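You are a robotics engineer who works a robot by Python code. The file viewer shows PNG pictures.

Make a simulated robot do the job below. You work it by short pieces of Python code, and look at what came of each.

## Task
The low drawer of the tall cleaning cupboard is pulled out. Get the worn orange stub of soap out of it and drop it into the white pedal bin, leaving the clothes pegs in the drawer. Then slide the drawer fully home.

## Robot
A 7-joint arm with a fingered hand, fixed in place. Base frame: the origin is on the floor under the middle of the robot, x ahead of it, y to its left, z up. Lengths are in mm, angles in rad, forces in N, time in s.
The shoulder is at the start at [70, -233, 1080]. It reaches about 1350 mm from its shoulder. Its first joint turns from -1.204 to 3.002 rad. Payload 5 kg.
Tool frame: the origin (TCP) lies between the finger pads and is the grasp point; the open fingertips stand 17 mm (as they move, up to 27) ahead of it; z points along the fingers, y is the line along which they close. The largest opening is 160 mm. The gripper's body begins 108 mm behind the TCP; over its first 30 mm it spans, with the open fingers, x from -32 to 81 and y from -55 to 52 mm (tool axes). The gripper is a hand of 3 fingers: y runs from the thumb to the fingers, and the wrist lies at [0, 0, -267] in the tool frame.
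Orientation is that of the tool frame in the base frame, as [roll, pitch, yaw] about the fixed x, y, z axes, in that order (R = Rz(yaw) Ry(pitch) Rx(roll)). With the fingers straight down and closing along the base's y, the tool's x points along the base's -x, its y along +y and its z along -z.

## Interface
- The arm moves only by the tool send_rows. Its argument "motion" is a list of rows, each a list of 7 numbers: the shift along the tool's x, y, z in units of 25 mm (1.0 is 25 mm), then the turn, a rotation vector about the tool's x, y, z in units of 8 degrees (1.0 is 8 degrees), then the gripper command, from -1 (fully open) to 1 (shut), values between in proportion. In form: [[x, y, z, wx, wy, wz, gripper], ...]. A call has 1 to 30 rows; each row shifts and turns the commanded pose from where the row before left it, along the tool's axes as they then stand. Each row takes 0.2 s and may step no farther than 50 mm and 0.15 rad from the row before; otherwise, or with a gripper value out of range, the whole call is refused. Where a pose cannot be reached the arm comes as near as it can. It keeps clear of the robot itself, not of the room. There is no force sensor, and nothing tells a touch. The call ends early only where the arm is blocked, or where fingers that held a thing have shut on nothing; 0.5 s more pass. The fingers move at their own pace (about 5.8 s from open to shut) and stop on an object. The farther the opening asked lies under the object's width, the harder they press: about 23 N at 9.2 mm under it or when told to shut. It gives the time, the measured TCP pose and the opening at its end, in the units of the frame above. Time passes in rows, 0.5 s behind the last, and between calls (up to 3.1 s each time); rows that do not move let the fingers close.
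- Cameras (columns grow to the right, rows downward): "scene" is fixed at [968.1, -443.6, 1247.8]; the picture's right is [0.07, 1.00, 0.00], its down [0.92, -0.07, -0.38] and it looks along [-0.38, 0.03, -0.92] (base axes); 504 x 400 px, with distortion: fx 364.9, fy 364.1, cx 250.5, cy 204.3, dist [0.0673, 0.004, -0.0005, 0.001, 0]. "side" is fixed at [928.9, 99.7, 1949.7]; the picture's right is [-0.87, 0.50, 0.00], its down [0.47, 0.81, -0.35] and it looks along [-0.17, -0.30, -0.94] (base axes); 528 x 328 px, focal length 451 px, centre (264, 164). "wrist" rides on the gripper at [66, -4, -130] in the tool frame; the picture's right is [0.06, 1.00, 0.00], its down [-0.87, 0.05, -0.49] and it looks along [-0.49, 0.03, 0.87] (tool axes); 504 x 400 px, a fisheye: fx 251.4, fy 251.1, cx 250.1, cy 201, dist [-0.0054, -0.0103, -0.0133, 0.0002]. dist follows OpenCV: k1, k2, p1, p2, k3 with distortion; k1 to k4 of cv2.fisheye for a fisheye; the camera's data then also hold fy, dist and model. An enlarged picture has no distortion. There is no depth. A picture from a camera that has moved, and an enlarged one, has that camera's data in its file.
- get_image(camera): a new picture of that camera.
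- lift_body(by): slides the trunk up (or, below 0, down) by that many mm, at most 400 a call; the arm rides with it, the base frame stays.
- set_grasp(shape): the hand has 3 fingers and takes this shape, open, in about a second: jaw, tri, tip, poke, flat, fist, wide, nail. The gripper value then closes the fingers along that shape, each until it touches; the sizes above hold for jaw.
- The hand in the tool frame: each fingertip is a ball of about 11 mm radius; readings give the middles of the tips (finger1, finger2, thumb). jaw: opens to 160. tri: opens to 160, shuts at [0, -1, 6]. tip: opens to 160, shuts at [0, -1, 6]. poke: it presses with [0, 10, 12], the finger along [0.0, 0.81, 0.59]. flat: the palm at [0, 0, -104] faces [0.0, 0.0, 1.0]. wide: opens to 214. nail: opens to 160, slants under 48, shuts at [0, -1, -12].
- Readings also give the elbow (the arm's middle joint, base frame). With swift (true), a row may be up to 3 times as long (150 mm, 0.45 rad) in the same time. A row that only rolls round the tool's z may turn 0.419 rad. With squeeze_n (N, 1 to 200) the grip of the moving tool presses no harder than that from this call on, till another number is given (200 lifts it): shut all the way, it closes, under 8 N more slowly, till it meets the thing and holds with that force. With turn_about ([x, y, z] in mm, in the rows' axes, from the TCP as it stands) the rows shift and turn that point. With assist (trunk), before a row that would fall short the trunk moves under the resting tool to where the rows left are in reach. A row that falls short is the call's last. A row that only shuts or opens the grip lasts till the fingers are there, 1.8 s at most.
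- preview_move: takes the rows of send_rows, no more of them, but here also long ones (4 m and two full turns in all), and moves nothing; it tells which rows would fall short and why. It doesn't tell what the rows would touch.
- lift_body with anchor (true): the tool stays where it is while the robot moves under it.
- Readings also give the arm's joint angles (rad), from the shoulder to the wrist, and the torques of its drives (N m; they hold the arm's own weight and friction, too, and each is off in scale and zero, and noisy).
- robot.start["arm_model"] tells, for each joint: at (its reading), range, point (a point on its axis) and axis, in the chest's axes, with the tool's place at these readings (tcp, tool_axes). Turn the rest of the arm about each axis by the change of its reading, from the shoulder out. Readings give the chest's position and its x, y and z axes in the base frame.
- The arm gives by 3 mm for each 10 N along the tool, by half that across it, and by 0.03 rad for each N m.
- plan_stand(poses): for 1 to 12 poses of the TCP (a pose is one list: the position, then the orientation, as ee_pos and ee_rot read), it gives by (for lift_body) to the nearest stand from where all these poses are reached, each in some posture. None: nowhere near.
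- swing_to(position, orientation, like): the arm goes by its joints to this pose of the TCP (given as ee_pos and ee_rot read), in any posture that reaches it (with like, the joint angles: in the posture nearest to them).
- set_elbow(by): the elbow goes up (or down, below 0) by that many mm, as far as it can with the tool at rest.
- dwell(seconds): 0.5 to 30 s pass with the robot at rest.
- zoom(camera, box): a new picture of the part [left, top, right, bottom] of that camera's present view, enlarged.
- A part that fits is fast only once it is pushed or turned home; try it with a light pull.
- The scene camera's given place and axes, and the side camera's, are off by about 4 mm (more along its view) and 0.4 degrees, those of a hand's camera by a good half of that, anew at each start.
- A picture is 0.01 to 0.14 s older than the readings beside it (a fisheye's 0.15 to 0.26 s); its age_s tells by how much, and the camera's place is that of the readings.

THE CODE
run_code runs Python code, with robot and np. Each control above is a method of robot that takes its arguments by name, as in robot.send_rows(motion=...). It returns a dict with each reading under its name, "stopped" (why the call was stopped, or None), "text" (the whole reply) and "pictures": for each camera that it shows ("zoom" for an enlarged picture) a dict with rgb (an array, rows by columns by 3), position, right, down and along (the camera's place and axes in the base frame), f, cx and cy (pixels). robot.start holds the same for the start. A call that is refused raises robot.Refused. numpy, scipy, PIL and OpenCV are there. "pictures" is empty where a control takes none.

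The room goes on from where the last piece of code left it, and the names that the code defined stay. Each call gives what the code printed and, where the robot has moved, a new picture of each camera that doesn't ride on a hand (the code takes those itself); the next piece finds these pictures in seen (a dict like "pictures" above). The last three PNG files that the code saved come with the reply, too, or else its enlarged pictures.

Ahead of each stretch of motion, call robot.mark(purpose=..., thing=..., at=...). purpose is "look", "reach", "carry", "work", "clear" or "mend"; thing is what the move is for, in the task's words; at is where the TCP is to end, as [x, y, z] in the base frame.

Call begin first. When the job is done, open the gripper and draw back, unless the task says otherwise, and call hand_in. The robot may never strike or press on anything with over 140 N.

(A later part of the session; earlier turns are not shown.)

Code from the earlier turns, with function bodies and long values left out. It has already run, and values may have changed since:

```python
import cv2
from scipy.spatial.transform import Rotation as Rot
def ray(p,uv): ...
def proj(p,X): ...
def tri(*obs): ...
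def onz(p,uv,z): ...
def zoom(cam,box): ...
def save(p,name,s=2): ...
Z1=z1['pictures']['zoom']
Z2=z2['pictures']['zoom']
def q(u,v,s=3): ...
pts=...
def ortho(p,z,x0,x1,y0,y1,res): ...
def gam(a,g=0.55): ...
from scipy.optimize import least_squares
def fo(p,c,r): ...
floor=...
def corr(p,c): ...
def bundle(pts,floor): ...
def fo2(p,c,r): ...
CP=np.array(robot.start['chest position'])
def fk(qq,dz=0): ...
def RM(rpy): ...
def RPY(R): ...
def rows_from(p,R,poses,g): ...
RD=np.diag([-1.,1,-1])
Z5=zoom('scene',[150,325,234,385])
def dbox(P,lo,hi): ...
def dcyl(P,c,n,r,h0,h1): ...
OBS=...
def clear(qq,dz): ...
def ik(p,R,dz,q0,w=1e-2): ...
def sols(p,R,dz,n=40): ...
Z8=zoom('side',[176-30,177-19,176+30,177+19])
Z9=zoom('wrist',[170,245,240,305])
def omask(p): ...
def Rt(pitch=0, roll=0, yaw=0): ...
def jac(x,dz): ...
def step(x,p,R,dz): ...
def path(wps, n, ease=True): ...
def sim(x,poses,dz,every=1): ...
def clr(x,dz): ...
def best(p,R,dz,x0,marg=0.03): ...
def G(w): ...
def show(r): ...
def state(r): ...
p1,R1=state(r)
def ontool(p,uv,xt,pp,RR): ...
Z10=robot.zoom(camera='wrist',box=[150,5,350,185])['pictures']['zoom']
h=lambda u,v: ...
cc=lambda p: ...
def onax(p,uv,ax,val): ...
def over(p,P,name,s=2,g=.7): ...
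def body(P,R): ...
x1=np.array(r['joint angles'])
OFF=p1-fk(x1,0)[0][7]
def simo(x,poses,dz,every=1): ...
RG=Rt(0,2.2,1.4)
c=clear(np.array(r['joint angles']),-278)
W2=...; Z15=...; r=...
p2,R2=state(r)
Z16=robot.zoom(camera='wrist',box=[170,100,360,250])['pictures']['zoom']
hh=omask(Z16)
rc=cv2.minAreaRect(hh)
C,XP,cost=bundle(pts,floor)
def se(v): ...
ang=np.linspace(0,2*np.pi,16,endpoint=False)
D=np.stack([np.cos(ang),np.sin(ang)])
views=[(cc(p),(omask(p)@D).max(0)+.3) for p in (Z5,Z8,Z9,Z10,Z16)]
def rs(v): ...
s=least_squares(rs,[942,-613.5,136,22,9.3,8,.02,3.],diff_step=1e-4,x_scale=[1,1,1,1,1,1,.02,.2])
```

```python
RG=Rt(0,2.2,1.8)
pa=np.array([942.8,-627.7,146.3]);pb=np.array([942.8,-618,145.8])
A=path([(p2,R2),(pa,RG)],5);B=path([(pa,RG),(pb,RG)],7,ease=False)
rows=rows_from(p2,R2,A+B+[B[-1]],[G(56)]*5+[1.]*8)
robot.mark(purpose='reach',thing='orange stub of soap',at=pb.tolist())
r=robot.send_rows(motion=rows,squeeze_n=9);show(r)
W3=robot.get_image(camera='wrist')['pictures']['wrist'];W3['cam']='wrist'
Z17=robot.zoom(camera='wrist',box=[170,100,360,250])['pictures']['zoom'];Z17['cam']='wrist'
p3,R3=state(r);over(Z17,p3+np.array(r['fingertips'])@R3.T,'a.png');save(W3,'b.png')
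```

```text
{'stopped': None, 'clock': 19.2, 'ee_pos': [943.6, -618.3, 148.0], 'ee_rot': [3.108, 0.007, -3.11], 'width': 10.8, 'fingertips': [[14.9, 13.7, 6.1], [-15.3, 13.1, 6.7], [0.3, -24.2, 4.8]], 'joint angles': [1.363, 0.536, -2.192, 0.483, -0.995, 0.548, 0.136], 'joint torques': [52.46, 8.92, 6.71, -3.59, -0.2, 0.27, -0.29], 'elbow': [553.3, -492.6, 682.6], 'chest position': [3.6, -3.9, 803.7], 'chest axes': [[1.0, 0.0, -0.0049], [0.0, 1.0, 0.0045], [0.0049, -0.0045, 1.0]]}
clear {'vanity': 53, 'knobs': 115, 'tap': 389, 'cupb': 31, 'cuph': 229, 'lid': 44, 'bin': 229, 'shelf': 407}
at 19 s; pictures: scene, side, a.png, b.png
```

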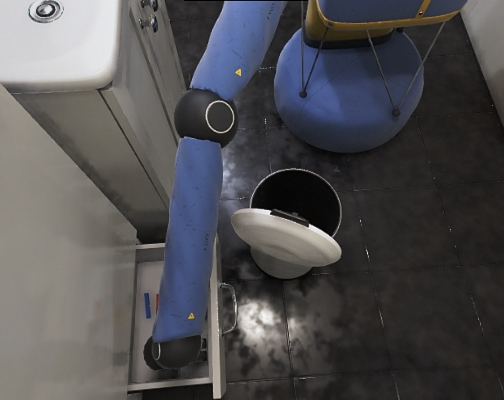

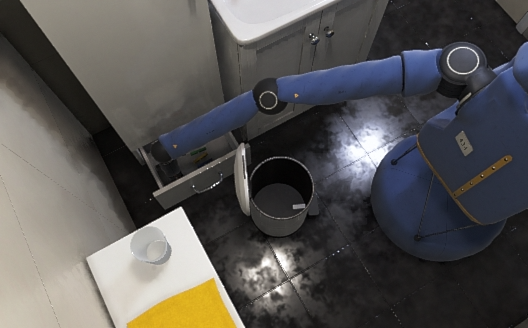

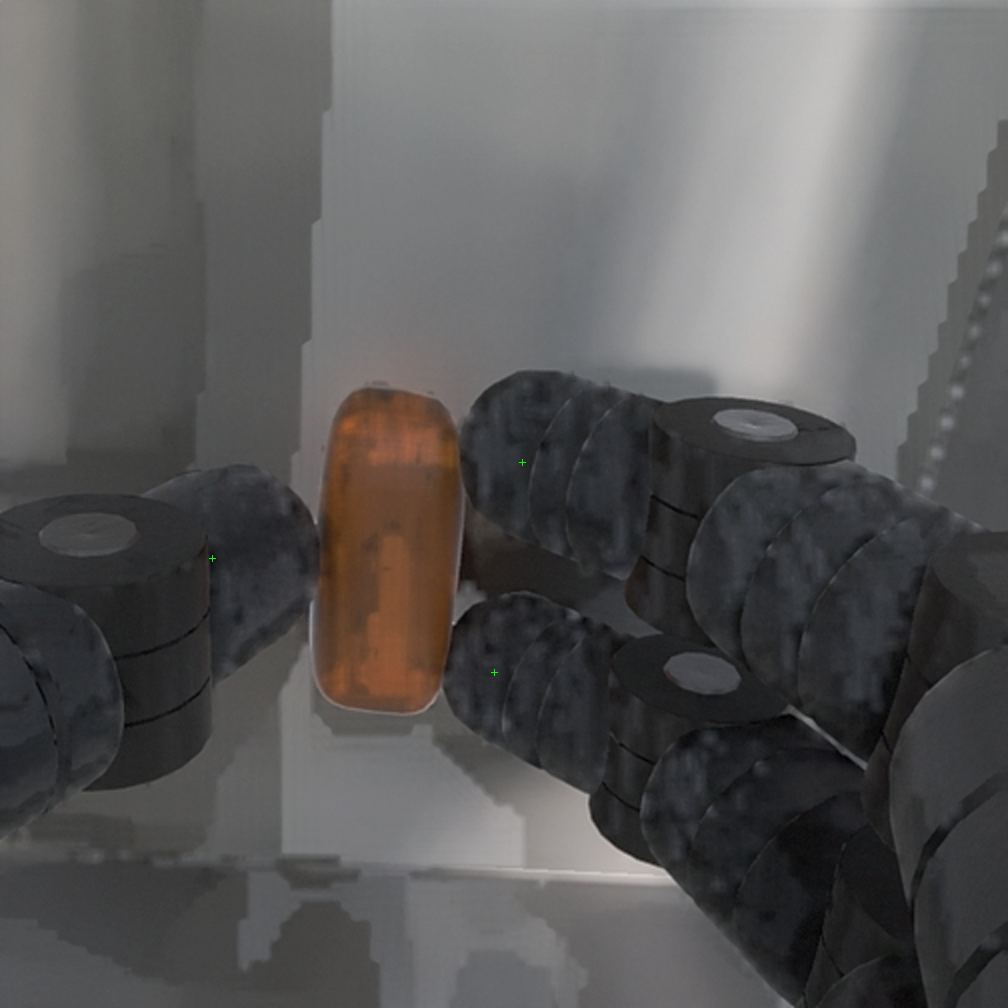

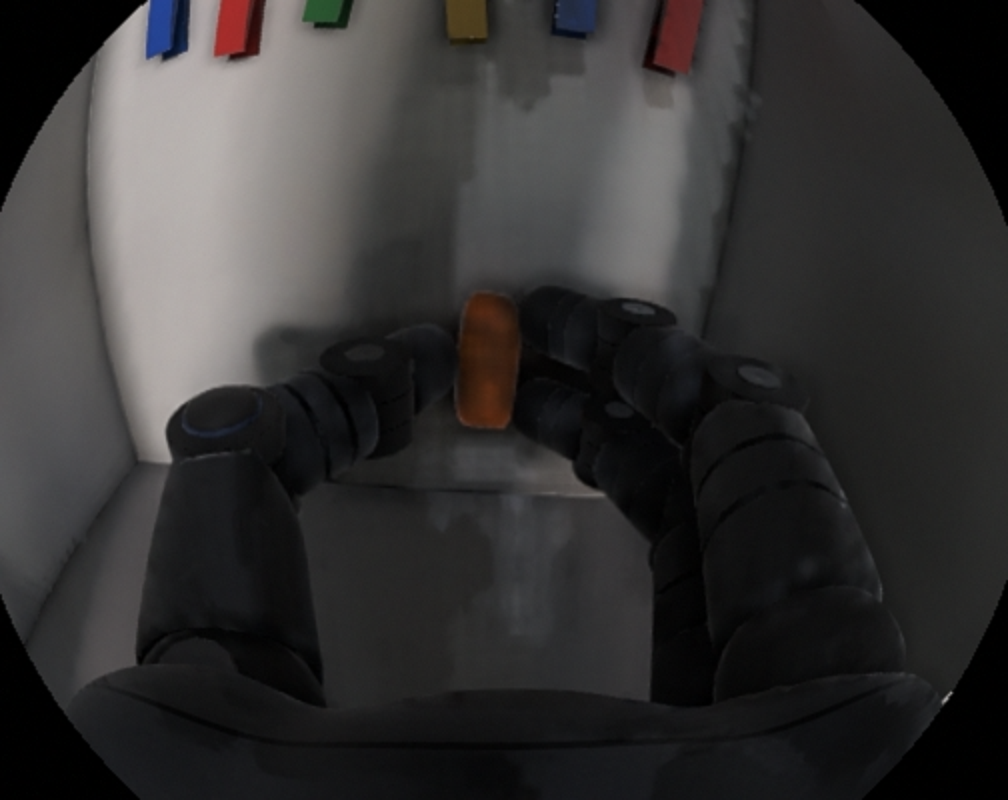

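```python
def Ro(pitch=0,roll=0,yaw=0):
    return Rot.from_euler('x',roll,degrees=True).as_matrix()@Rot.from_euler('y',-pitch,degrees=True).as_matrix()@Rot.from_euler('z',yaw,degrees=True).as_matrix()@RD
x3=np.array([1.42,0.574,-2.19,0.55,-1.033,0.534,0.136])
for up in (280,400):
    dz=-275+up;z0=180+up;print('=== up',up)
    RB=Ro(0,0,-22);RP=Ro(15,-25,-90)
    xb=simo(x3,path([([943,-620,z0],RG),([850,-560,630],Ro(0,0,-3)),([720,-450,690],Ro(0,0,-10)),([610,-330,620],Ro(0,0,-18)),([598,-293,480],RB),([600,-293,340],RB)],24),dz,3)
    print('to drawer')
    xp=simo(xb,path([([600,-293,340],RB),([600,-310,560],RB),([690,-420,690],Ro(5,-5,-45)),([860,-460,580],Ro(12,-15,-75)),([940,-470,400],RP),([945,-480,265],RP)],24),dz,3)
    print('push')
    xe=simo(xp,path([([945,-480,265],RP),([945,-703,265],RP)],9),dz,3)
```

```text
=== up 280
[ 917. -605.  532.] [ 1.54  0.7  -2.12  0.85 -1.1   0.37  0.23] el [ 517. -572. 1052.] w [ 909. -580.  887.] 0.1 {'cupb': 44, 'cuph': 59}
[ 858. -565.  627.] [ 1.71  0.87 -2.07  1.25 -1.22  0.21  0.43] el [ 457. -639. 1119.] w [ 851. -548.  986.] 0.0 {'cuph': 37}
[ 777. -501.  682.] [ 1.8   0.98 -2.01  1.6  -1.31  0.12  0.71] el [ 403. -682. 1145.] w [ 770. -492. 1043.] 0.1 {'cuph': 64}
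[ 688. -419.  694.] [ 1.82  1.04 -1.98  1.91 -1.35  0.05  1.06] el [ 379. -698. 1147.] w [ 684. -415. 1054.] 0.0 {}
[ 610. -334.  638.] [ 1.73  0.99 -1.99  2.11 -1.28 -0.07  1.39] el [ 403. -684. 1122.] w [ 616. -337.  999.] 0.0 {}
[ 596. -294.  532.] [ 1.57  0.9  -2.03  2.06 -1.16 -0.22  1.49] el [ 444. -652. 1065.] w [ 614. -303.  891.] 0.0 {}
[ 595. -290.  410.] [ 1.4   0.83 -2.08  1.91 -1.   -0.31  1.4 ] el [ 462. -626.  997.] w [ 619. -305.  766.] 0.0 {'vanity': 59, 'bin': 42}
[ 596. -290.  349.] [ 1.32  0.79 -2.09  1.82 -0.91 -0.33  1.34] el [ 468. -610.  961.] w [ 621. -307.  704.] 0.1 {'vanity': 35, 'bin': -18}
to drawer
[ 596. -292.  425.] [ 1.42  0.84 -2.07  1.93 -1.02 -0.3   1.41] el [ 459. -630. 1006.] w [ 620. -306.  782.] 0.0 {'vanity': 66, 'bin': 57}
[ 596. -304.  555.] [ 1.6   0.93 -2.02  2.08 -1.19 -0.19  1.5 ] el [ 433. -662. 1078.] w [ 612. -312.  914.] 0.0 {}
[ 641. -375.  670.] [ 1.77  1.03 -1.97  2.07 -1.34 -0.08  1.61] el [ 385. -696. 1135.] w [ 630. -364. 1031.] 0.0 {}
[ 735. -433.  683.] [ 1.78  0.99 -1.97  1.88 -1.34 -0.14  1.81] el [ 402. -683. 1140.] w [ 699. -396. 1040.] 0.0 {}
[ 852. -456.  594.] [ 1.64  0.82 -2.    1.57 -1.21 -0.28  2.02] el [ 476. -621. 1095.] w [ 796. -386.  940.] 0.0 {}
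[ 921. -463.  476.] [ 1.47  0.64 -2.03  1.28 -1.08 -0.41  2.15] el [ 534. -543. 1018.] w [ 853. -355.  808.] 0.0 {}
[ 940. -471.  343.] [ 1.29  0.51 -2.07  0.99 -0.91 -0.39  2.09] el [ 550. -479.  926.] w [ 866. -353.  670.] 0.0 {'lid': 55}
[ 941. -477.  274.] [ 1.19  0.44 -2.08  0.81 -0.82 -0.34  2.04] el [ 548. -441.  874.] w [ 863. -355.  600.] 0.2 {'lid': 22}
push
[ 941. -532.  274.] [ 1.19  0.48 -2.1   0.77 -0.77 -0.29  1.98] el [ 539. -461.  874.] w [ 859. -408.  599.] 0.0 {'lid': 35}
[ 941. -644.  274.] [ 1.16  0.52 -2.13  0.61 -0.68 -0.15  1.86] el [ 522. -483.  863.] w [ 852. -509.  595.] 0.0 {'vanity': 64, 'cupb': 50}
[ 941. -700.  274.] [ 1.12  0.51 -2.14  0.46 -0.65 -0.05  1.8 ] el [ 516. -478.  846.] w [ 849. -556.  592.] 0.2 {'vanity': 60, 'cupb': -5}
=== up 400
[ 897. -591.  612.] [ 1.5   0.73 -2.09  0.93 -1.07  0.3   0.29] el [ 506. -584. 1154.] w [ 889. -570.  969.] 0.0 {'cupb': 59, 'cuph': 56}
[ 815. -533.  656.] [ 1.59  0.9  -2.03  1.36 -1.13  0.1   0.56] el [ 444. -652. 1193.] w [ 811. -524. 1017.] 0.1 {'cuph': 47}
[ 736. -465.  696.] [ 1.64  0.99 -2.    1.68 -1.2  -0.    0.83] el [ 405. -684. 1211.] w [ 736. -465. 1057.] 0.0 {}
[ 656. -387.  680.] [ 1.6   1.   -1.99  1.92 -1.2  -0.11  1.13] el [ 400. -688. 1199.] w [ 664. -394. 1040.] 0.0 {}
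[ 605. -322.  621.] [ 1.5   0.94 -2.01  2.   -1.13 -0.24  1.34] el [ 428. -664. 1163.] w [ 624. -334.  979.] 0.0 {}
[ 595. -291.  513.] [ 1.35  0.84 -2.04  1.89 -1.   -0.33  1.37] el [ 456. -627. 1098.] w [ 620. -308.  869.] 0.0 {}
[ 595. -290.  404.] [ 1.21  0.76 -2.07  1.71 -0.85 -0.35  1.27] el [ 465. -595. 1035.] w [ 620. -310.  759.] 0.0 {'bin': 36}
[ 596. -290.  349.] [ 1.14  0.71 -2.08  1.6  -0.78 -0.34  1.22] el [ 467. -575. 1002.] w [ 620. -311.  704.] 0.1 {'bin': -18}
to drawer
[ 596. -292.  425.] [ 1.23  0.78 -2.06  1.74 -0.88 -0.35  1.28] el [ 463. -603. 1047.] w [ 622. -312.  780.] 0.0 {'bin': 57}
[ 596. -304.  555.] [ 1.4   0.88 -2.02  1.94 -1.05 -0.3   1.39] el [ 444. -645. 1123.] w [ 620. -320.  912.] 0.0 {}
[ 641. -375.  670.] [ 1.57  1.   -1.97  1.98 -1.21 -0.22  1.54] el [ 402. -686. 1188.] w [ 641. -372. 1030.] 0.0 {}
[ 735. -433.  683.] [ 1.58  0.97 -1.95  1.8  -1.21 -0.26  1.76] el [ 417. -675. 1193.] w [ 707. -404. 1039.] 0.0 {}
[ 852. -456.  594.] [ 1.45  0.78 -1.96  1.45 -1.08 -0.36  1.95] el [ 487. -604. 1138.] w [ 799. -393.  940.] 0.0 {}
[ 921. -463.  476.] [ 1.28  0.58 -1.98  1.09 -0.95 -0.44  2.04] el [ 534. -510. 1050.] w [ 851. -360.  808.] 0.2 {}
[ 940. -471.  343.] [ 1.09  0.37 -2.01  0.63 -0.77 -0.33  1.94] el [ 537. -405.  942.] w [ 858. -351.  669.] 0.0 {'lid': 55}
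[ 941. -477.  274.] [ 0.88  0.19 -1.3   0.12 -0.51 -0.5   1.16] el [ 506. -305.  857.] w [ 833. -373.  593.] 0.3 {'lid': -8}
push
[ 941. -532.  274.] [ 0.83  0.24 -0.8   0.13 -0.24 -0.63  0.59] el [ 493. -338.  849.] w [ 808. -425.  576.] 0.3 {'lid': -15}
[ 941. -644.  274.] [ 0.77  0.31 -0.37  0.18 -0.03 -0.61  0.08] el [ 468. -393.  841.] w [ 777. -511.  572.] 21.4 {'cupb': 55, 'lid': 21}
[ 941. -700.  274.] [ 0.76  0.35 -0.22  0.18  0.02 -0.58 -0.09] el [ 460. -415.  843.] w [ 763. -551.  576.] 36.7 {'cupb': 5, 'lid': 52}
at 19 s; pictures: none, as the robot has not moved
```

```python
robot.mark(purpose='carry',thing='orange stub of soap',at=[603,-294,340])
L=[(pb+[0,-y,z],RG) for y,z in ((.5,5),(1.5,13),(3,23),(4,34))]
r=robot.send_rows(motion=rows_from(pb,RG,L,1.));show(r)
Z18=robot.zoom(camera='wrist',box=[170,100,360,250])['pictures']['zoom'];Z18['cam']='wrist';save(Z18,'a.png',1)
def soap_px(p):
    a=p['rgb'].astype(float);m=((a[...,0]-a[...,2])>0.6*a[...,0])&(a[...,0]>40)&(a[...,1]>a[...,2]*1.3)&(a[...,1]<0.62*a[...,0])
    return m.sum(),np.argwhere(m).mean(0)[::-1] if m.any() else None
a0,a1=soap_px(Z17),soap_px(Z18);print(a0,a1)
c=clear(np.array(r['joint angles']),r['chest position'][2]-CP[2])
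if r['stopped'] is None and r['width']>7 and np.linalg.norm(a0[1]-a1[1])<18 and c['vanity']>15:
    r=robot.lift_body(by=280);show(r)
    W4=robot.get_image(camera='wrist')['pictures']['wrist'];save(W4,'b.png')
```

```text
{'stopped': None, 'clock': 20.4, 'ee_pos': [942.7, -620.0, 180.7], 'ee_rot': [3.106, 0.006, -3.111], 'width': 14.3, 'fingertips': [[14.8, 13.2, 5.3], [-15.2, 12.7, 5.4], [-0.3, -22.6, 4.3]], 'joint angles': [1.419, 0.581, -2.166, 0.569, -1.033, 0.504, 0.133], 'joint torques': [55.74, 7.39, 8.48, -5.48, -0.36, -0.08, -0.48], 'elbow': [548.1, -516.4, 710.8], 'chest position': [3.8, -4.2, 803.6], 'chest axes': [[1.0, 0.0001, -0.0052], [-0.0001, 1.0, 0.0048], [0.0052, -0.0048, 1.0]]}
clear {'vanity': 32, 'knobs': 99, 'tap': 358, 'cupb': 29, 'cuph': 196, 'lid': 74, 'bin': 262, 'shelf': 395}
(np.int64(8450), array([194.06449704, 276.76059172])) (np.int64(8922), array([191.76597176, 277.35048195]))
{'stopped': None, 'clock': 23.9, 'ee_pos': [945.8, -621.1, 461.4], 'ee_rot': [3.103, 0.006, -3.11], 'width': 14.3, 'fingertips': [[14.8, 13.2, 5.3], [-15.2, 12.7, 5.4], [-0.3, -22.6, 4.3]], 'joint angles': [1.419, 0.581, -2.162, 0.571, -1.035, 0.503, 0.133], 'joint torques': [57.47, 8.38, 10.31, -6.38, -0.35, -0.2, -0.39], 'elbow': [549.8, -514.6, 989.4], 'chest position': [4.9, -4.9, 1082.8], 'chest axes': [[1.0, 0.0, -0.0054], [0.0, 1.0, 0.005], [0.0054, -0.005, 1.0]]}
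clear {'vanity': 82, 'knobs': 263, 'tap': 334, 'cupb': 31, 'cuph': 90, 'lid': 212, 'bin': 310, 'shelf': 285}
at 24 s; pictures: scene, side, a.png, b.png
```

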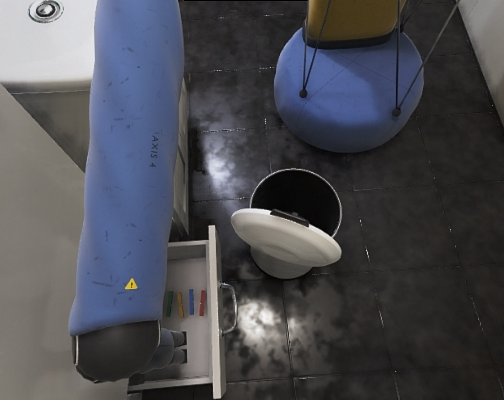

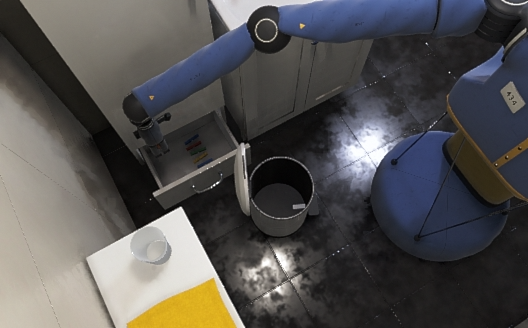

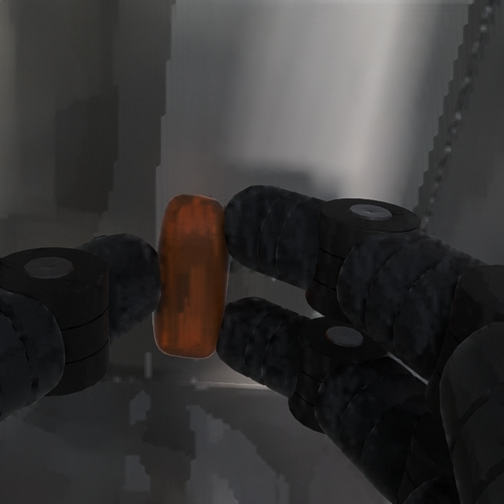

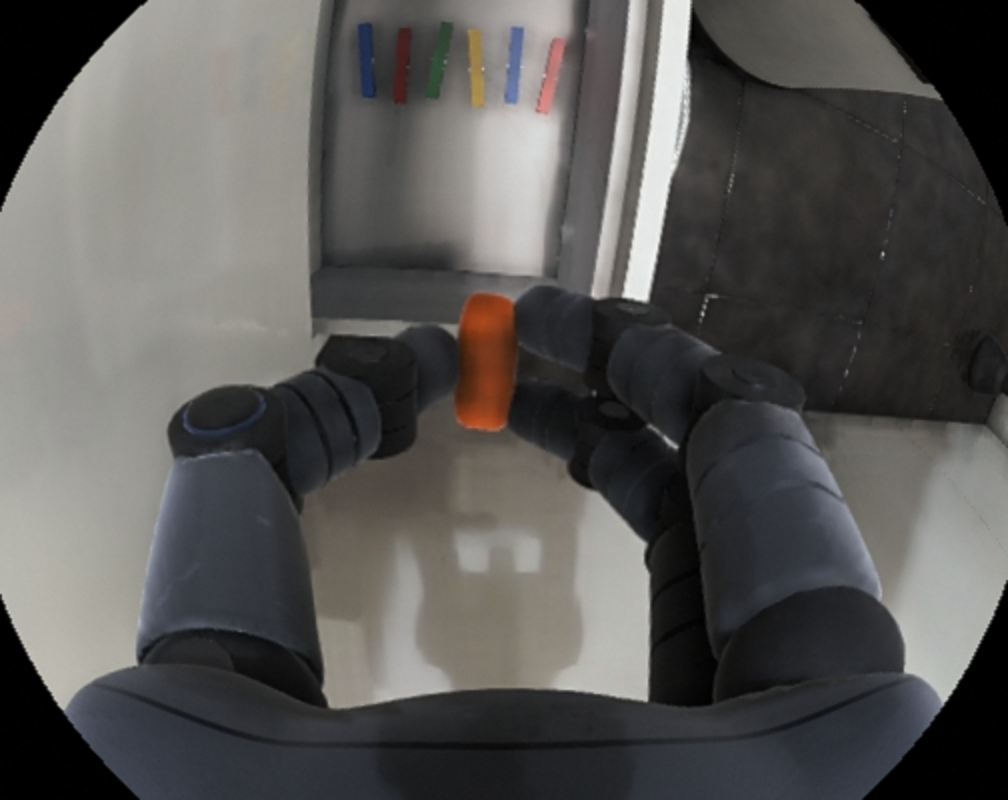

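```python
p4,R4=state(r);x4=np.array(r['joint angles']);dz=r['chest position'][2]-CP[2]
RB=Ro(0,0,-22)
poses=path([(p4,R4),([870,-560,580],Ro(0,1,-2)),([740,-470,660],Ro(0,0,-10)),([630,-385,630],Ro(0,0,-17)),([600,-310,530],RB),([603,-293,430],RB)],22)
xb=simo(x4,poses,dz,2)
rows=rows_from(p4,R4,poses,1.)
pv=robot.preview_move(motion=rows);print(pv['text'])
x=x4;mn=999
for p,R in poses:
    x,e=step(x,p-OFF,R,dz);mn=min(mn,min(clear(x,dz).values()))
print(mn)
if 'every row is in reach' in pv['text'] and mn>25:
    robot.mark(purpose='carry',thing='orange stub of soap',at=[605,-293,350])
    r=robot.send_rows(motion=rows);show(r)
    W5=robot.get_image(camera='wrist')['pictures']['wrist'];save(W5,'b.png')
```

```text
[ 931. -608.  495.] [ 1.47  0.64 -2.13  0.71 -1.07  0.43  0.17] el [ 533. -544. 1018.] w [ 922. -582.  849.] 0.0 {'cupb': 41}
[ 900. -583.  548.] [ 1.57  0.76 -2.07  0.99 -1.13  0.29  0.29] el [ 499. -596. 1066.] w [ 892. -566.  906.] 0.3 {'cupb': 66, 'cuph': 50}
[ 859. -551.  596.] [ 1.65  0.86 -2.04  1.24 -1.2   0.19  0.45] el [ 462. -635. 1099.] w [ 851. -540.  956.] 0.0 {'cuph': 42}
[ 806. -515.  640.] [ 1.72  0.94 -2.    1.48 -1.27  0.12  0.63] el [ 425. -667. 1122.] w [ 800. -507. 1001.] 0.1 {'cuph': 53}
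[ 749. -476.  667.] [ 1.76  1.01 -1.98  1.69 -1.32  0.07  0.83] el [ 394. -689. 1131.] w [ 745. -470. 1028.] 0.0 {}
[ 686. -433.  662.] [ 1.76  1.05 -1.96  1.88 -1.32  0.02  1.04] el [ 374. -704. 1127.] w [ 685. -432. 1023.] 0.0 {'lid': 56}
[ 631. -388.  642.] [ 1.73  1.06 -1.97  2.04 -1.31 -0.05  1.24] el [ 372. -706. 1116.] w [ 634. -391. 1003.] 0.0 {'lid': 63}
[ 606. -339.  598.] [ 1.65  1.   -1.98  2.09 -1.25 -0.13  1.41] el [ 402. -686. 1095.] w [ 616. -345.  958.] 0.0 {'lid': 66}
[ 596. -304.  531.] [ 1.55  0.92 -2.01  2.06 -1.17 -0.22  1.48] el [ 434. -660. 1059.] w [ 615. -314.  889.] 0.0 {}
[ 598. -291.  468.] [ 1.46  0.87 -2.03  1.99 -1.09 -0.28  1.45] el [ 452. -641. 1024.] w [ 620. -304.  825.] 0.0 {}
[ 599. -290.  439.] [ 1.42  0.85 -2.04  1.94 -1.05 -0.3   1.42] el [ 457. -633. 1008.] w [ 623. -304.  795.] 0.1 {}
every row is in reach
fingertips at the last pose, as now bent (base frame): [[591.0, -276.0, 423.0], [619.0, -288.0, 423.0], [592.0, -314.0, 425.0]]
34
{'stopped': None, 'clock': 29.5, 'ee_pos': [600.0, -294.5, 429.5], 'ee_rot': [3.139, -0.003, 2.765], 'width': 14.2, 'fingertips': [[14.8, 13.2, 5.3], [-15.2, 12.7, 5.4], [-0.3, -22.6, 4.3]], 'joint angles': [1.44, 0.845, -2.079, 1.944, -1.028, -0.293, 1.419], 'joint torques': [37.66, 7.76, 16.87, 7.0, -0.29, -0.15, -0.01], 'elbow': [460.6, -631.8, 1013.4], 'chest position': [5.4, -4.8, 1082.2], 'chest axes': [[1.0, 0.0, -0.0041], [0.0, 1.0, 0.0045], [0.0041, -0.0045, 1.0]]}
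clear {'vanity': 73, 'knobs': 221, 'tap': 191, 'cupb': 131, 'cuph': 129, 'lid': 85, 'bin': 67, 'shelf': 295}
at 30 s; pictures: scene, side, b.png
```

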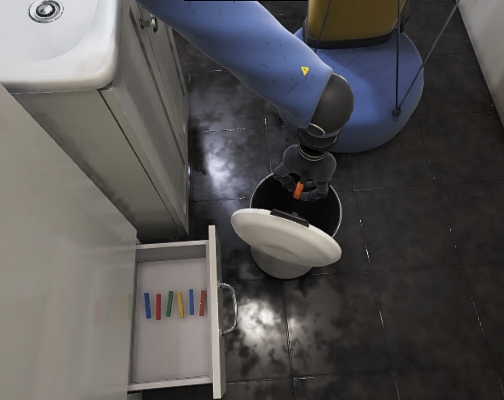

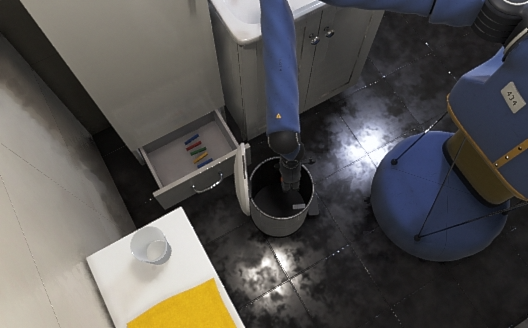

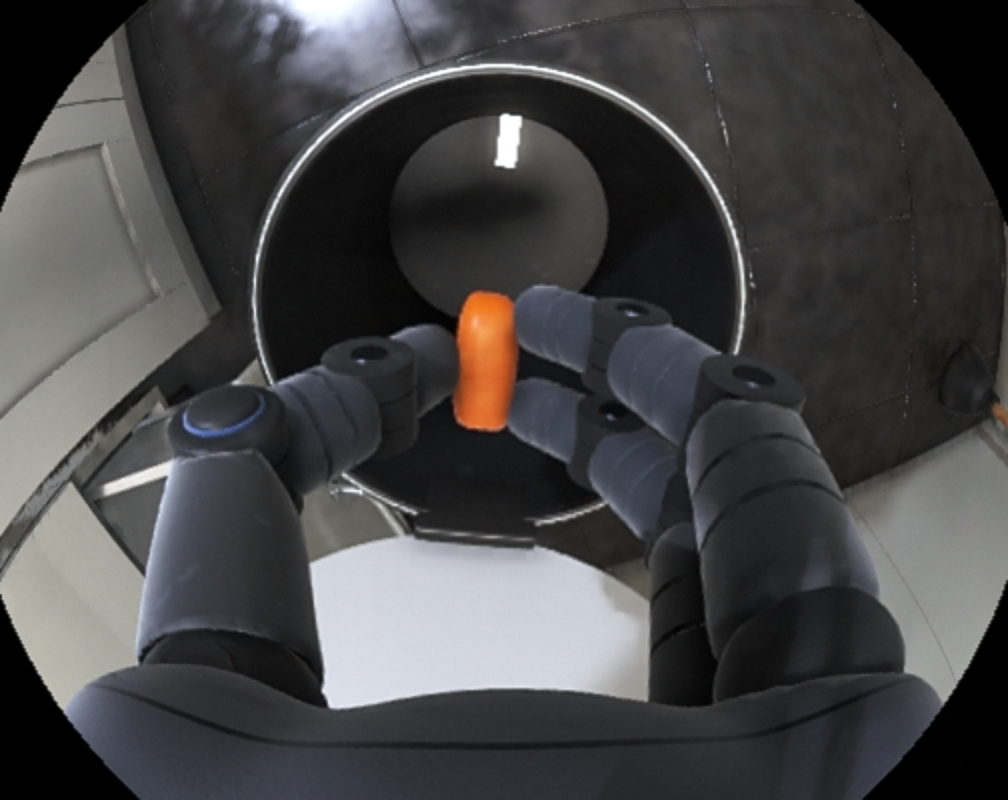

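```python
p5,R5=state(r)
pr=np.array([606,-293,350.])
A=path([(p5,R5),(pr,RB)],4)
robot.mark(purpose='carry',thing='orange stub of soap',at=pr.tolist())
r=robot.send_rows(motion=rows_from(p5,R5,A+[A[-1]],[1.]*4+[G(45)]));show(r)
W6=robot.get_image(camera='wrist')['pictures']['wrist'];save(W6,'b.png')
```

```text
{'stopped': None, 'clock': 31.5, 'ee_pos': [606.3, -293.2, 350.2], 'ee_rot': [-3.136, 0.005, 2.753], 'width': 44.2, 'fingertips': [[14.9, 32.9, 6.6], [-15.7, 32.4, 7.6], [-0.8, -35.1, 5.2]], 'joint angles': [1.332, 0.787, -2.096, 1.817, -0.929, -0.332, 1.354], 'joint torques': [39.38, 9.15, 14.8, 5.55, -0.16, -0.08, -0.26], 'elbow': [476.4, -606.1, 965.5], 'chest position': [4.0, -4.5, 1082.5], 'chest axes': [[1.0, 0.0001, -0.0041], [0.0, 1.0, 0.0044], [0.0041, -0.0044, 1.0]]}
clear {'vanity': 40, 'knobs': 189, 'tap': 217, 'cupb': 135, 'cuph': 126, 'lid': 80, 'bin': -12, 'shelf': 318}
at 32 s; pictures: scene, side, b.png
```

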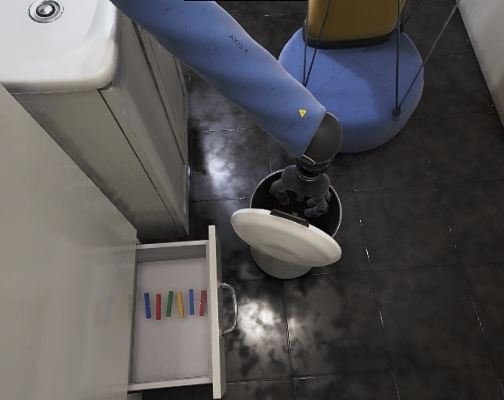

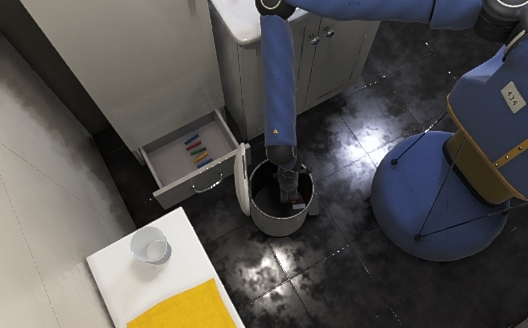

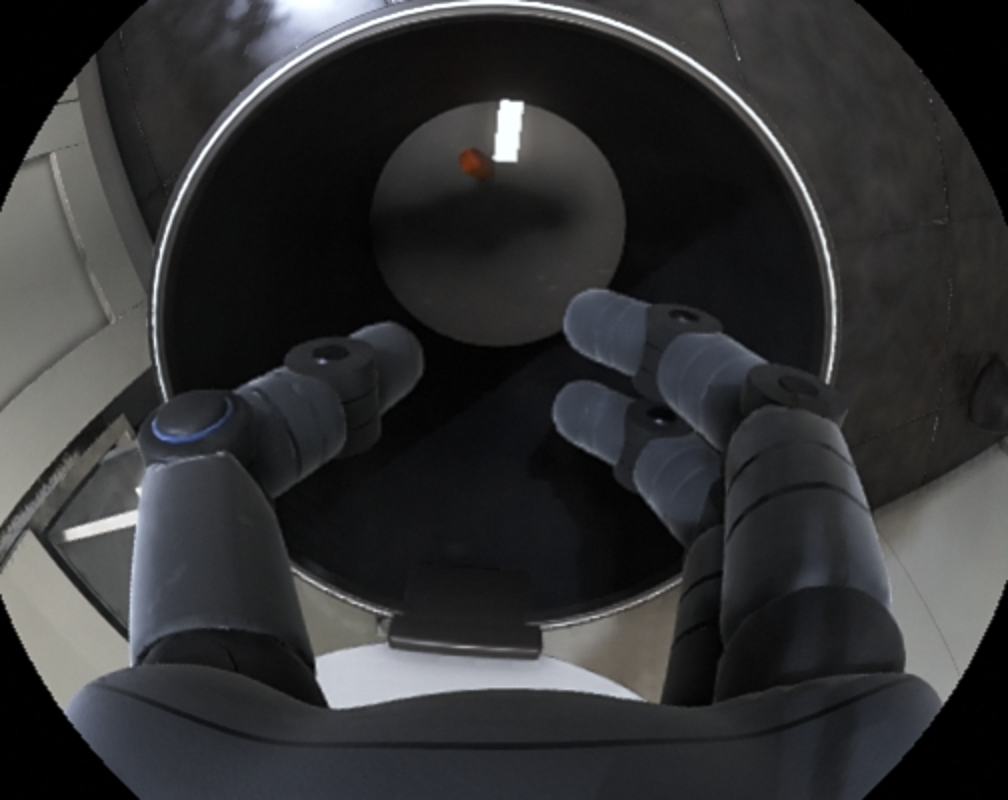

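```python
HS=[([15,31,-5],13),([-15,31,-5],13),([0,-30,-13],14),([15,55,-50],15),([-15,55,-50],15),([0,-56,-52],17),([15,48,-80],14),([-15,48,-80],14),([0,-48,-80],16),([0,28,-130],34),([0,-28,-130],34),([0,0,-155],37),([-42,0,-128],9),([-42,0,-148],9),([66,-4,-135],22),([0,0,-190],37),([0,0,-225],42)]
TIPS=np.array([[15,11,6],[-15,11,6],[0,-12,5.]])
def body(P,R):
    segs=[(P[1],P[3],55),(P[3],P[3]+1e-3,63),(P[3],P[4],50),(P[4],P[5],48)]
    S=[];r=[]
    for a,b,rr in segs:
        n=max(2,int(np.linalg.norm(a-b)/20));S+=list(np.linspace(a,b,n));r+=[rr]*n
    for t,rr in HS[3:]: S.append(P[7]+R@t);r.append(rr)
    return np.array(S)+OFF*0.7,np.array(r)
p6,R6=state(r);x6=np.array(r['joint angles']);dz=r['chest position'][2]-CP[2]
xs=np.array([1.3,.55,-2.1,1.0,-.9,-.3,1.9])
for X in (860,900,940):
  for pit,rol,yaw in ((10,-20,-90),(15,-20,-90),(20,-20,-90),(15,-28,-90),(20,-28,-90),(25,-20,-90)):
    R=Ro(pit,rol,yaw);tp=TIPS@R.T;i=tp[:,1].argmin();o=tp[i]-[0,11,0]
    x=xs;out=[]
    for y in (-490,-560,-630,-729):
        x,e=step(x,np.array([X,y,268])-o-OFF,R,dz);c=clear(x,dz);out.append((c['lid'],c['vanity'],c['cupb'],round(e)))
    print(X,pit,rol,yaw,out,x.round(2))
```

```text
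860 10 -20 -90 [(-7, 37, 173, 0), (17, 15, 158, 0), (53, 2, 117, 0), (121, -27, 18, 0)] [ 1.19  0.73 -2.1   0.86 -0.71 -0.15  1.86]
860 15 -20 -90 [(-28, 21, 162, 0), (-3, 4, 150, 0), (40, -14, 118, 0), (115, -44, 19, 0)] [ 1.19  0.78 -2.12  0.95 -0.6  -0.22  1.87]
860 20 -20 -90 [(-47, 9, 155, 0), (-22, -2, 146, 0), (27, -27, 118, 0), (108, -58, 19, 0)] [ 1.2   0.81 -2.15  1.02 -0.48 -0.27  1.87]
860 15 -28 -90 [(-40, 48, 184, 0), (-14, 22, 164, 0), (14, 5, 125, 0), (83, -21, 26, 0)] [ 1.2   0.72 -2.17  0.95 -0.64 -0.35  1.91]
860 20 -28 -90 [(-59, 32, 173, 0), (-34, 10, 156, 0), (3, -3, 122, 0), (77, -35, 23, 0)] [ 1.21  0.76 -2.21  1.03 -0.52 -0.41  1.91]
860 25 -20 -90 [(-66, 0, 151, 0), (-37, -14, 143, 0), (15, -37, 113, 0), (106, -69, 17, 0)] [ 1.19  0.84 -2.19  1.07 -0.36 -0.32  1.86]
900 10 -20 -90 [(20, 64, 196, 0), (42, 39, 177, 0), (72, 22, 117, 0), (121, 5, 18, 0)] [ 1.16  0.63 -2.09  0.68 -0.72 -0.06  1.81]
900 15 -20 -90 [(4, 43, 179, 0), (29, 21, 163, 0), (63, 5, 118, 0), (120, -18, 19, 0)] [ 1.17  0.7  -2.1   0.8  -0.62 -0.14  1.84]
900 20 -20 -90 [(-14, 26, 168, 0), (10, 7, 155, 0), (51, -6, 118, 0), (117, -35, 19, 0)] [ 1.18  0.74 -2.13  0.88 -0.5  -0.2   1.85]
900 15 -28 -90 [(-12, 74, 206, 0), (7, 45, 183, 0), (36, 24, 125, 0), (90, 3, 26, 0)] [ 1.18  0.65 -2.16  0.8  -0.65 -0.27  1.88]
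900 20 -28 -90 [(-29, 55, 190, 0), (-5, 28, 170, 0), (26, 9, 122, 0), (86, -10, 23, 0)] [ 1.18  0.69 -2.19  0.89 -0.54 -0.33  1.88]
900 25 -20 -90 [(-34, 13, 160, 0), (-8, -2, 150, 0), (38, -20, 116, 0), (113, -49, 17, 0)] [ 1.18  0.78 -2.16  0.94 -0.38 -0.25  1.85]
940 10 -20 -90 [(34, 100, 228, 0), (52, 76, 187, 0), (75, 62, 117, 0), (99, 64, 18, 0)] [ 1.11  0.49 -2.09  0.36 -0.74  0.09  1.74]
940 15 -20 -90 [(21, 73, 205, 0), (43, 49, 186, 0), (71, 32, 118, 0), (115, 19, 19, 0)] [ 1.14  0.59 -2.09  0.58 -0.63 -0.03  1.79]
940 20 -20 -90 [(6, 51, 188, 0), (30, 28, 171, 0), (64, 11, 118, 0), (117, -7, 19, 0)] [ 1.15  0.66 -2.11  0.71 -0.52 -0.11  1.82]
940 15 -28 -90 [(5, 106, 235, 0), (21, 77, 195, 0), (45, 56, 125, 0), (85, 43, 26, 0)] [ 1.14  0.55 -2.14  0.59 -0.66 -0.17  1.83]
940 20 -28 -90 [(-10, 82, 214, 0), (9, 54, 192, 0), (38, 33, 122, 0), (88, 15, 23, 0)] [ 1.15  0.61 -2.17  0.71 -0.55 -0.24  1.85]
940 25 -20 -90 [(-10, 34, 176, 0), (17, 13, 162, 0), (54, -2, 116, 0), (116, -25, 17, 0)] [ 1.15  0.7  -2.14  0.79 -0.4  -0.17  1.83]
at 32 s; pictures: none, as the robot has not moved
```

```python
def push_pose(X,y,pit,rol,yaw,z=268):
    R=Ro(pit,rol,yaw);tp=TIPS@R.T;i=tp[:,1].argmin();return np.array([X,y,z])-(tp[i]-[0,11,0]),R
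for X in (860,890,920):
  for pit0,pit1,rol0,rol1 in ((-5,-5,-24,-24),(0,0,-24,-24),(5,5,-24,-24),(0,5,-16,-26),(-4,3,-18,-26)):
    x=xs;out=[]
    for y in (-490,-560,-630,-735):
        t=(-490-y)/245;p,R=push_pose(X,y,pit0+(pit1-pit0)*t,rol0+(rol1-rol0)*t,-90)
        x,e=step(x,p-OFF,R,dz);c=clear(x,dz);out.append((c['lid'],c['vanity'],c['cupb'],round(e),round(float(x[3]),2)))
    print(X,pit0,pit1,rol0,rol1,out)
```

```text
860 -5 -5 -24 -24 [(29, 132, 257, 0, 0.74), (41, 107, 187, 0, 0.69), (60, 92, 117, 0, 0.59), (59, 113, 12, 0, 0.17)]
860 0 0 -24 -24 [(20, 98, 227, 0, 0.89), (37, 70, 188, 0, 0.84), (62, 51, 118, 0, 0.77), (104, 39, 13, 0, 0.56)]
860 5 5 -24 -24 [(7, 72, 203, 0, 1.0), (27, 45, 181, 0, 0.96), (56, 25, 120, 0, 0.9), (110, 6, 15, 0, 0.74)]
860 0 5 -16 -26 [(37, 66, 198, 0, 0.93), (50, 45, 181, 0, 0.9), (67, 29, 117, 0, 0.85), (102, 10, 17, 0, 0.74)]
860 -4 3 -18 -26 [(40, 98, 227, 0, 0.81), (50, 70, 184, 0, 0.8), (67, 47, 117, 0, 0.77), (101, 22, 16, 0, 0.68)]
890 -5 -5 -24 -24 [(35, 178, 257, 0, 0.54), (40, 158, 187, 0, 0.46), (37, 174, 117, 0, 0.23), (77, 103, 17, 20, 0.23)]
890 0 0 -24 -24 [(30, 130, 256, 0, 0.74), (43, 104, 188, 0, 0.69), (62, 88, 118, 0, 0.6), (65, 108, 13, 0, 0.18)]
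890 5 5 -24 -24 [(20, 97, 225, 0, 0.88), (37, 70, 190, 0, 0.84), (63, 50, 120, 0, 0.77), (105, 37, 15, 0, 0.56)]
890 0 5 -16 -26 [(47, 96, 224, 0, 0.79), (57, 74, 184, 0, 0.76), (71, 57, 117, 0, 0.71), (97, 43, 17, 0, 0.56)]
890 -4 3 -18 -26 [(47, 138, 252, 0, 0.64), (54, 107, 184, 0, 0.64), (67, 84, 117, 0, 0.6), (91, 62, 16, 0, 0.47)]
920 -5 -5 -24 -24 [(21, 273, 257, 0, 0.19), (7, 246, 188, 4, 0.14), (26, 190, 119, 12, 0.24), (63, 119, 20, 32, 0.24)]
920 0 0 -24 -24 [(36, 174, 258, 0, 0.55), (42, 154, 188, 0, 0.48), (44, 162, 118, 0, 0.28), (84, 93, 19, 20, 0.28)]
920 5 5 -24 -24 [(30, 128, 255, 0, 0.74), (44, 103, 190, 0, 0.69), (62, 87, 120, 0, 0.6), (64, 107, 15, 0, 0.17)]
920 0 5 -16 -26 [(53, 136, 251, 0, 0.62), (58, 115, 184, 0, 0.58), (67, 103, 117, 0, 0.51), (58, 112, 17, 0, 0.17)]
920 -4 3 -18 -26 [(46, 203, 252, 0, 0.37), (47, 170, 184, 0, 0.37), (49, 156, 117, 0, 0.29), (36, 127, 17, 2, 0.13)]
at 32 s; pictures: none, as the robot has not moved
```

```python
print('carcass',onax(Z2,q(318,577),2,100),onax(Z2,q(1010,225),2,100),onax(Z1,q(453,1183),2,100),'door',onax(Z2,q(232,465),2,299),onax(Z1,q(408,100),2,299))
ps,RS=push_pose(895,-500,0,-16,-90)
poses=path([(p6,R6),([598,-312,515],Ro(0,0,-24)),([630,-392,630],Ro(0,0,-34)),([740,-472,665],Ro(0,-3,-55)),([855,-482,575],Ro(0,-8,-78)),([886,-474,420],Ro(0,-13,-88)),(ps,RS)],27)
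x=x6;mn=999
for p,R in poses:
    x,e=step(x,p-OFF,R,dz);c=clear(x,dz);c['tip']=int((OBS['lid'](p+TIPS@R.T)-12).min());mn=min(mn,min(c.values()));print(p.round(),x.round(2),{k:v for k,v in c.items() if v<65})
rows=rows_from(p6,R6,poses,[G(45)]*4+[1.]*23)
pv=robot.preview_move(motion=rows);print(pv['text'],mn)
if 'every row is in reach' in pv['text'] and mn>25:
    robot.mark(purpose='reach',thing='drawer front',at=ps.round().tolist())
    r=robot.send_rows(motion=rows,squeeze_n=20);show(r)
    W7=robot.get_image(camera='wrist')['pictures']['wrist'];W7['cam']='wrist';save(W7,'b.png')
```

```text
carcass [1047.4 -749.4  100. ] [ 629.3 -749.3  100. ] [1049.6 -748.4  100. ] door [1046.5 -730.9  299. ] [ 630.1 -729.7  299. ]
[ 605. -293.  360.] [ 1.35  0.8  -2.09  1.84 -0.95 -0.33  1.37] {'vanity': 38, 'bin': 47}
[ 603. -294.  381.] [ 1.38  0.82 -2.09  1.88 -0.97 -0.32  1.39] {'vanity': 46}
[ 600. -296.  410.] [ 1.41  0.84 -2.08  1.92 -1.01 -0.31  1.42] {'vanity': 57}
[ 599. -300.  448.] [ 1.46  0.87 -2.06  1.98 -1.06 -0.28  1.45] {}
[ 598. -306.  484.] [ 1.51  0.9  -2.05  2.02 -1.11 -0.25  1.48] {}
[ 598. -313.  518.] [ 1.56  0.93 -2.04  2.06 -1.15 -0.22  1.51] {}
[ 601. -327.  553.] [ 1.62  0.96 -2.02  2.08 -1.19 -0.18  1.53] {}
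[ 610. -350.  588.] [ 1.67  1.01 -2.01  2.09 -1.24 -0.12  1.54] {}
[ 621. -375.  616.] [ 1.71  1.05 -1.99  2.07 -1.27 -0.08  1.55] {'tip': 59}
[ 634. -398.  634.] [ 1.74  1.07 -1.98  2.03 -1.3  -0.04  1.55] {'tip': 48}
[ 659. -424.  648.] [ 1.76  1.07 -1.98  1.97 -1.32 -0.02  1.57] {'tip': 45}
[ 692. -450.  658.] [ 1.77  1.06 -1.97  1.88 -1.34  0.01  1.61] {'tip': 52}
[ 726. -468.  664.] [ 1.77  1.02 -1.97  1.78 -1.36  0.02  1.66] {'tip': 61}
[ 758. -474.  662.] [ 1.76  0.97 -1.97  1.69 -1.36  0.03  1.72] {}
[ 793. -478.  644.] [ 1.73  0.91 -1.97  1.59 -1.34  0.02  1.8 ] {}
[ 826. -481.  615.] [ 1.68  0.85 -1.98  1.47 -1.31  0.01  1.87] {}
[ 850. -482.  584.] [ 1.63  0.79 -1.99  1.38 -1.29  0.    1.93] {}
[ 863. -481.  554.] [ 1.59  0.75 -1.99  1.32 -1.26 -0.02  1.98] {}
[ 873. -479.  518.] [ 1.54  0.71 -2.    1.25 -1.23 -0.03  2.02] {}
[ 881. -477.  479.] [ 1.49  0.67 -2.01  1.18 -1.2  -0.05  2.05] {}
[ 885. -475.  440.] [ 1.44  0.63 -2.02  1.12 -1.16 -0.06  2.07] {}
[ 886. -474.  402.] [ 1.39  0.59 -2.03  1.06 -1.13 -0.07  2.08] {}
[ 886. -473.  364.] [ 1.34  0.56 -2.04  0.99 -1.1  -0.08  2.07] {}
[ 886. -473.  327.] [ 1.29  0.52 -2.05  0.91 -1.06 -0.07  2.07] {}
[ 885. -473.  298.] [ 1.26  0.48 -2.05  0.84 -1.03 -0.07  2.06] {}
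[ 884. -473.  279.] [ 1.23  0.46 -2.06  0.79 -1.01 -0.06  2.05] {'lid': 58}
[ 884. -473.  270.] [ 1.21  0.45 -2.06  0.77 -1.   -0.05  2.04] {'lid': 50}
every row is in reach
fingertips at the last pose, as now bent (base frame): [[917.0, -460.0, 257.0], [917.0, -489.0, 266.0], [849.0, -474.0, 263.0]] 38
{'stopped': None, 'clock': 37.4, 'ee_pos': [883.7, -472.0, 266.8], 'ee_rot': [-3.14, 0.275, 1.571], 'width': 0.0, 'fingertips': [[15.1, 5.0, 5.8], [-14.8, 5.3, 6.3], [-0.3, -8.5, 3.6]], 'joint angles': [1.208, 0.44, -2.061, 0.752, -1.002, -0.049, 2.032], 'joint torques': [54.66, 9.98, 8.71, -1.11, -0.59, -0.65, -0.15], 'elbow': [550.7, -442.7, 879.1], 'chest position': [5.3, -4.3, 1082.3], 'chest axes': [[1.0, 0.0, -0.0053], [0.0, 1.0, 0.004], [0.0053, -0.004, 1.0]]}
clear {'vanity': 104, 'knobs': 219, 'tap': 400, 'cupb': 231, 'cuph': 194, 'lid': 48, 'bin': 122, 'shelf': 235}
at 38 s; pictures: scene, side, b.png
```

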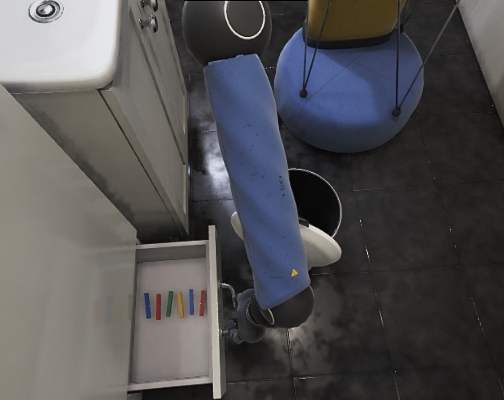

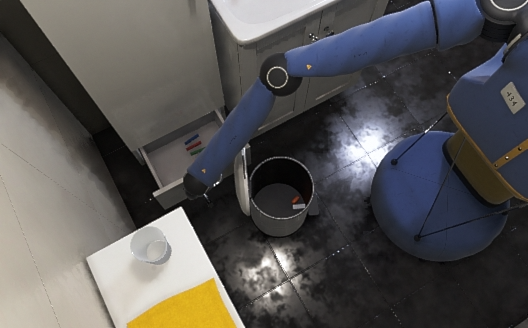

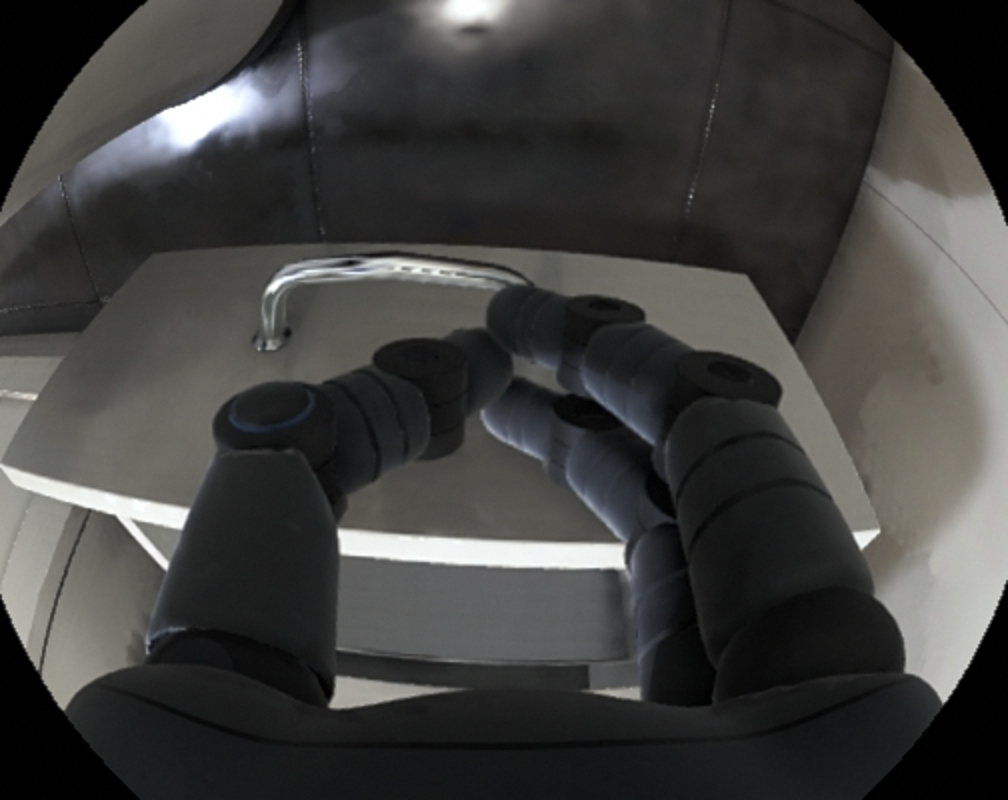

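```python
p7,R7=state(r)
ys=[-506,-512,-518,-525,-535,-549]+list(np.linspace(-565,-697,9))+[-709,-718,-724,-729,-732,-734]
def pp(y):
    t=np.clip((-500-y)/220,0,1);return push_pose(895,y,6*t,-16-10*t,-90)
poses=[pp(y) for y in ys]
x=simo(np.array(r['joint angles']),poses,dz,3)
rows=rows_from(p7,R7,poses,1.)
pv=robot.preview_move(motion=rows);print(pv['text'])
if 'every row is in reach' in pv['text']:
    robot.mark(purpose='work',thing='drawer',at=poses[-1][0].round().tolist())
    r=robot.send_rows(motion=rows);show(r);print(poses[-1][0])
    p8,R8=state(r);print(p8+np.array(r['fingertips'])@R8.T)
    W8=robot.get_image(camera='wrist')['pictures']['wrist'];W8['cam']='wrist';save(W8,'a.png')
    Z20=zoom('scene',[105,205,189,271]);Z20['cam']='scene';save(Z20,'b.png')
    Z21=zoom('side',[120,90,250,180]);Z21['cam']='side';save(Z21,'c.png')
```

```text
[ 880. -488.  278.] [ 1.21  0.46 -2.07  0.76 -0.99 -0.06  2.03] el [ 548. -451.  885.] w [ 880. -388.  625.] 0.0 {'lid': 52}
[ 880. -519.  277.] [ 1.21  0.48 -2.08  0.76 -0.97 -0.07  2.01] el [ 543. -462.  885.] w [ 875. -412.  622.] 0.1 {'lid': 56}
[ 880. -568.  276.] [ 1.2   0.51 -2.11  0.73 -0.93 -0.09  1.97] el [ 536. -476.  884.] w [ 866. -449.  617.] 0.2 {'lid': 63}
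[ 880. -617.  276.] [ 1.19  0.53 -2.13  0.7  -0.89 -0.09  1.94] el [ 528. -488.  880.] w [ 858. -486.  611.] 0.2 {'vanity': 59}
[ 880. -667.  275.] [ 1.18  0.54 -2.16  0.64 -0.84 -0.09  1.9 ] el [ 520. -496.  874.] w [ 849. -523.  604.] 0.2 {'vanity': 50, 'cupb': 54}
[ 880. -694.  274.] [ 1.17  0.55 -2.17  0.6  -0.81 -0.08  1.87] el [ 517. -498.  868.] w [ 844. -543.  600.] 0.1 {'vanity': 47, 'cupb': 28}
[ 880. -704.  274.] [ 1.16  0.55 -2.17  0.58 -0.81 -0.06  1.86] el [ 516. -497.  865.] w [ 844. -552.  599.] 0.0 {'vanity': 46, 'cupb': 18}
every row is in reach
fingertips at the last pose, as now bent (base frame): [[889.0, -697.0, 257.0], [889.0, -723.0, 270.0], [876.0, -710.0, 264.0]]
{'stopped': None, 'clock': 44.4, 'ee_pos': [885.3, -701.1, 267.2], 'ee_rot': [3.04, 0.447, 1.572], 'width': 0.0, 'fingertips': [[15.1, 5.0, 5.8], [-14.4, 4.3, 5.4], [-0.3, -8.5, 3.6]], 'joint angles': [1.14, 0.548, -2.087, 0.557, -0.824, -0.101, 1.799], 'joint torques': [51.97, 24.36, 3.99, -10.35, -0.86, -3.58, -0.17], 'elbow': [512.2, -495.9, 860.7], 'chest position': [4.5, -5.1, 1084.0], 'chest axes': [[1.0, 0.0004, -0.0051], [-0.0004, 1.0, 0.0046], [0.0051, -0.0046, 1.0]]}
clear {'vanity': 45, 'knobs': 157, 'tap': 333, 'cupb': 21, 'cuph': 149, 'lid': 97, 'bin': 233, 'shelf': 357}
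[ 883.43308837 -707.40631597  265.75420978]
[[ 890.84878848 -689.75191709  255.9269365 ]
 [ 890.14368056 -716.21302339  268.97349452]
 [ 877.21157502 -703.30101514  263.32276985]]
at 45 s; pictures: scene, side, a.png, b.png, c.png
```

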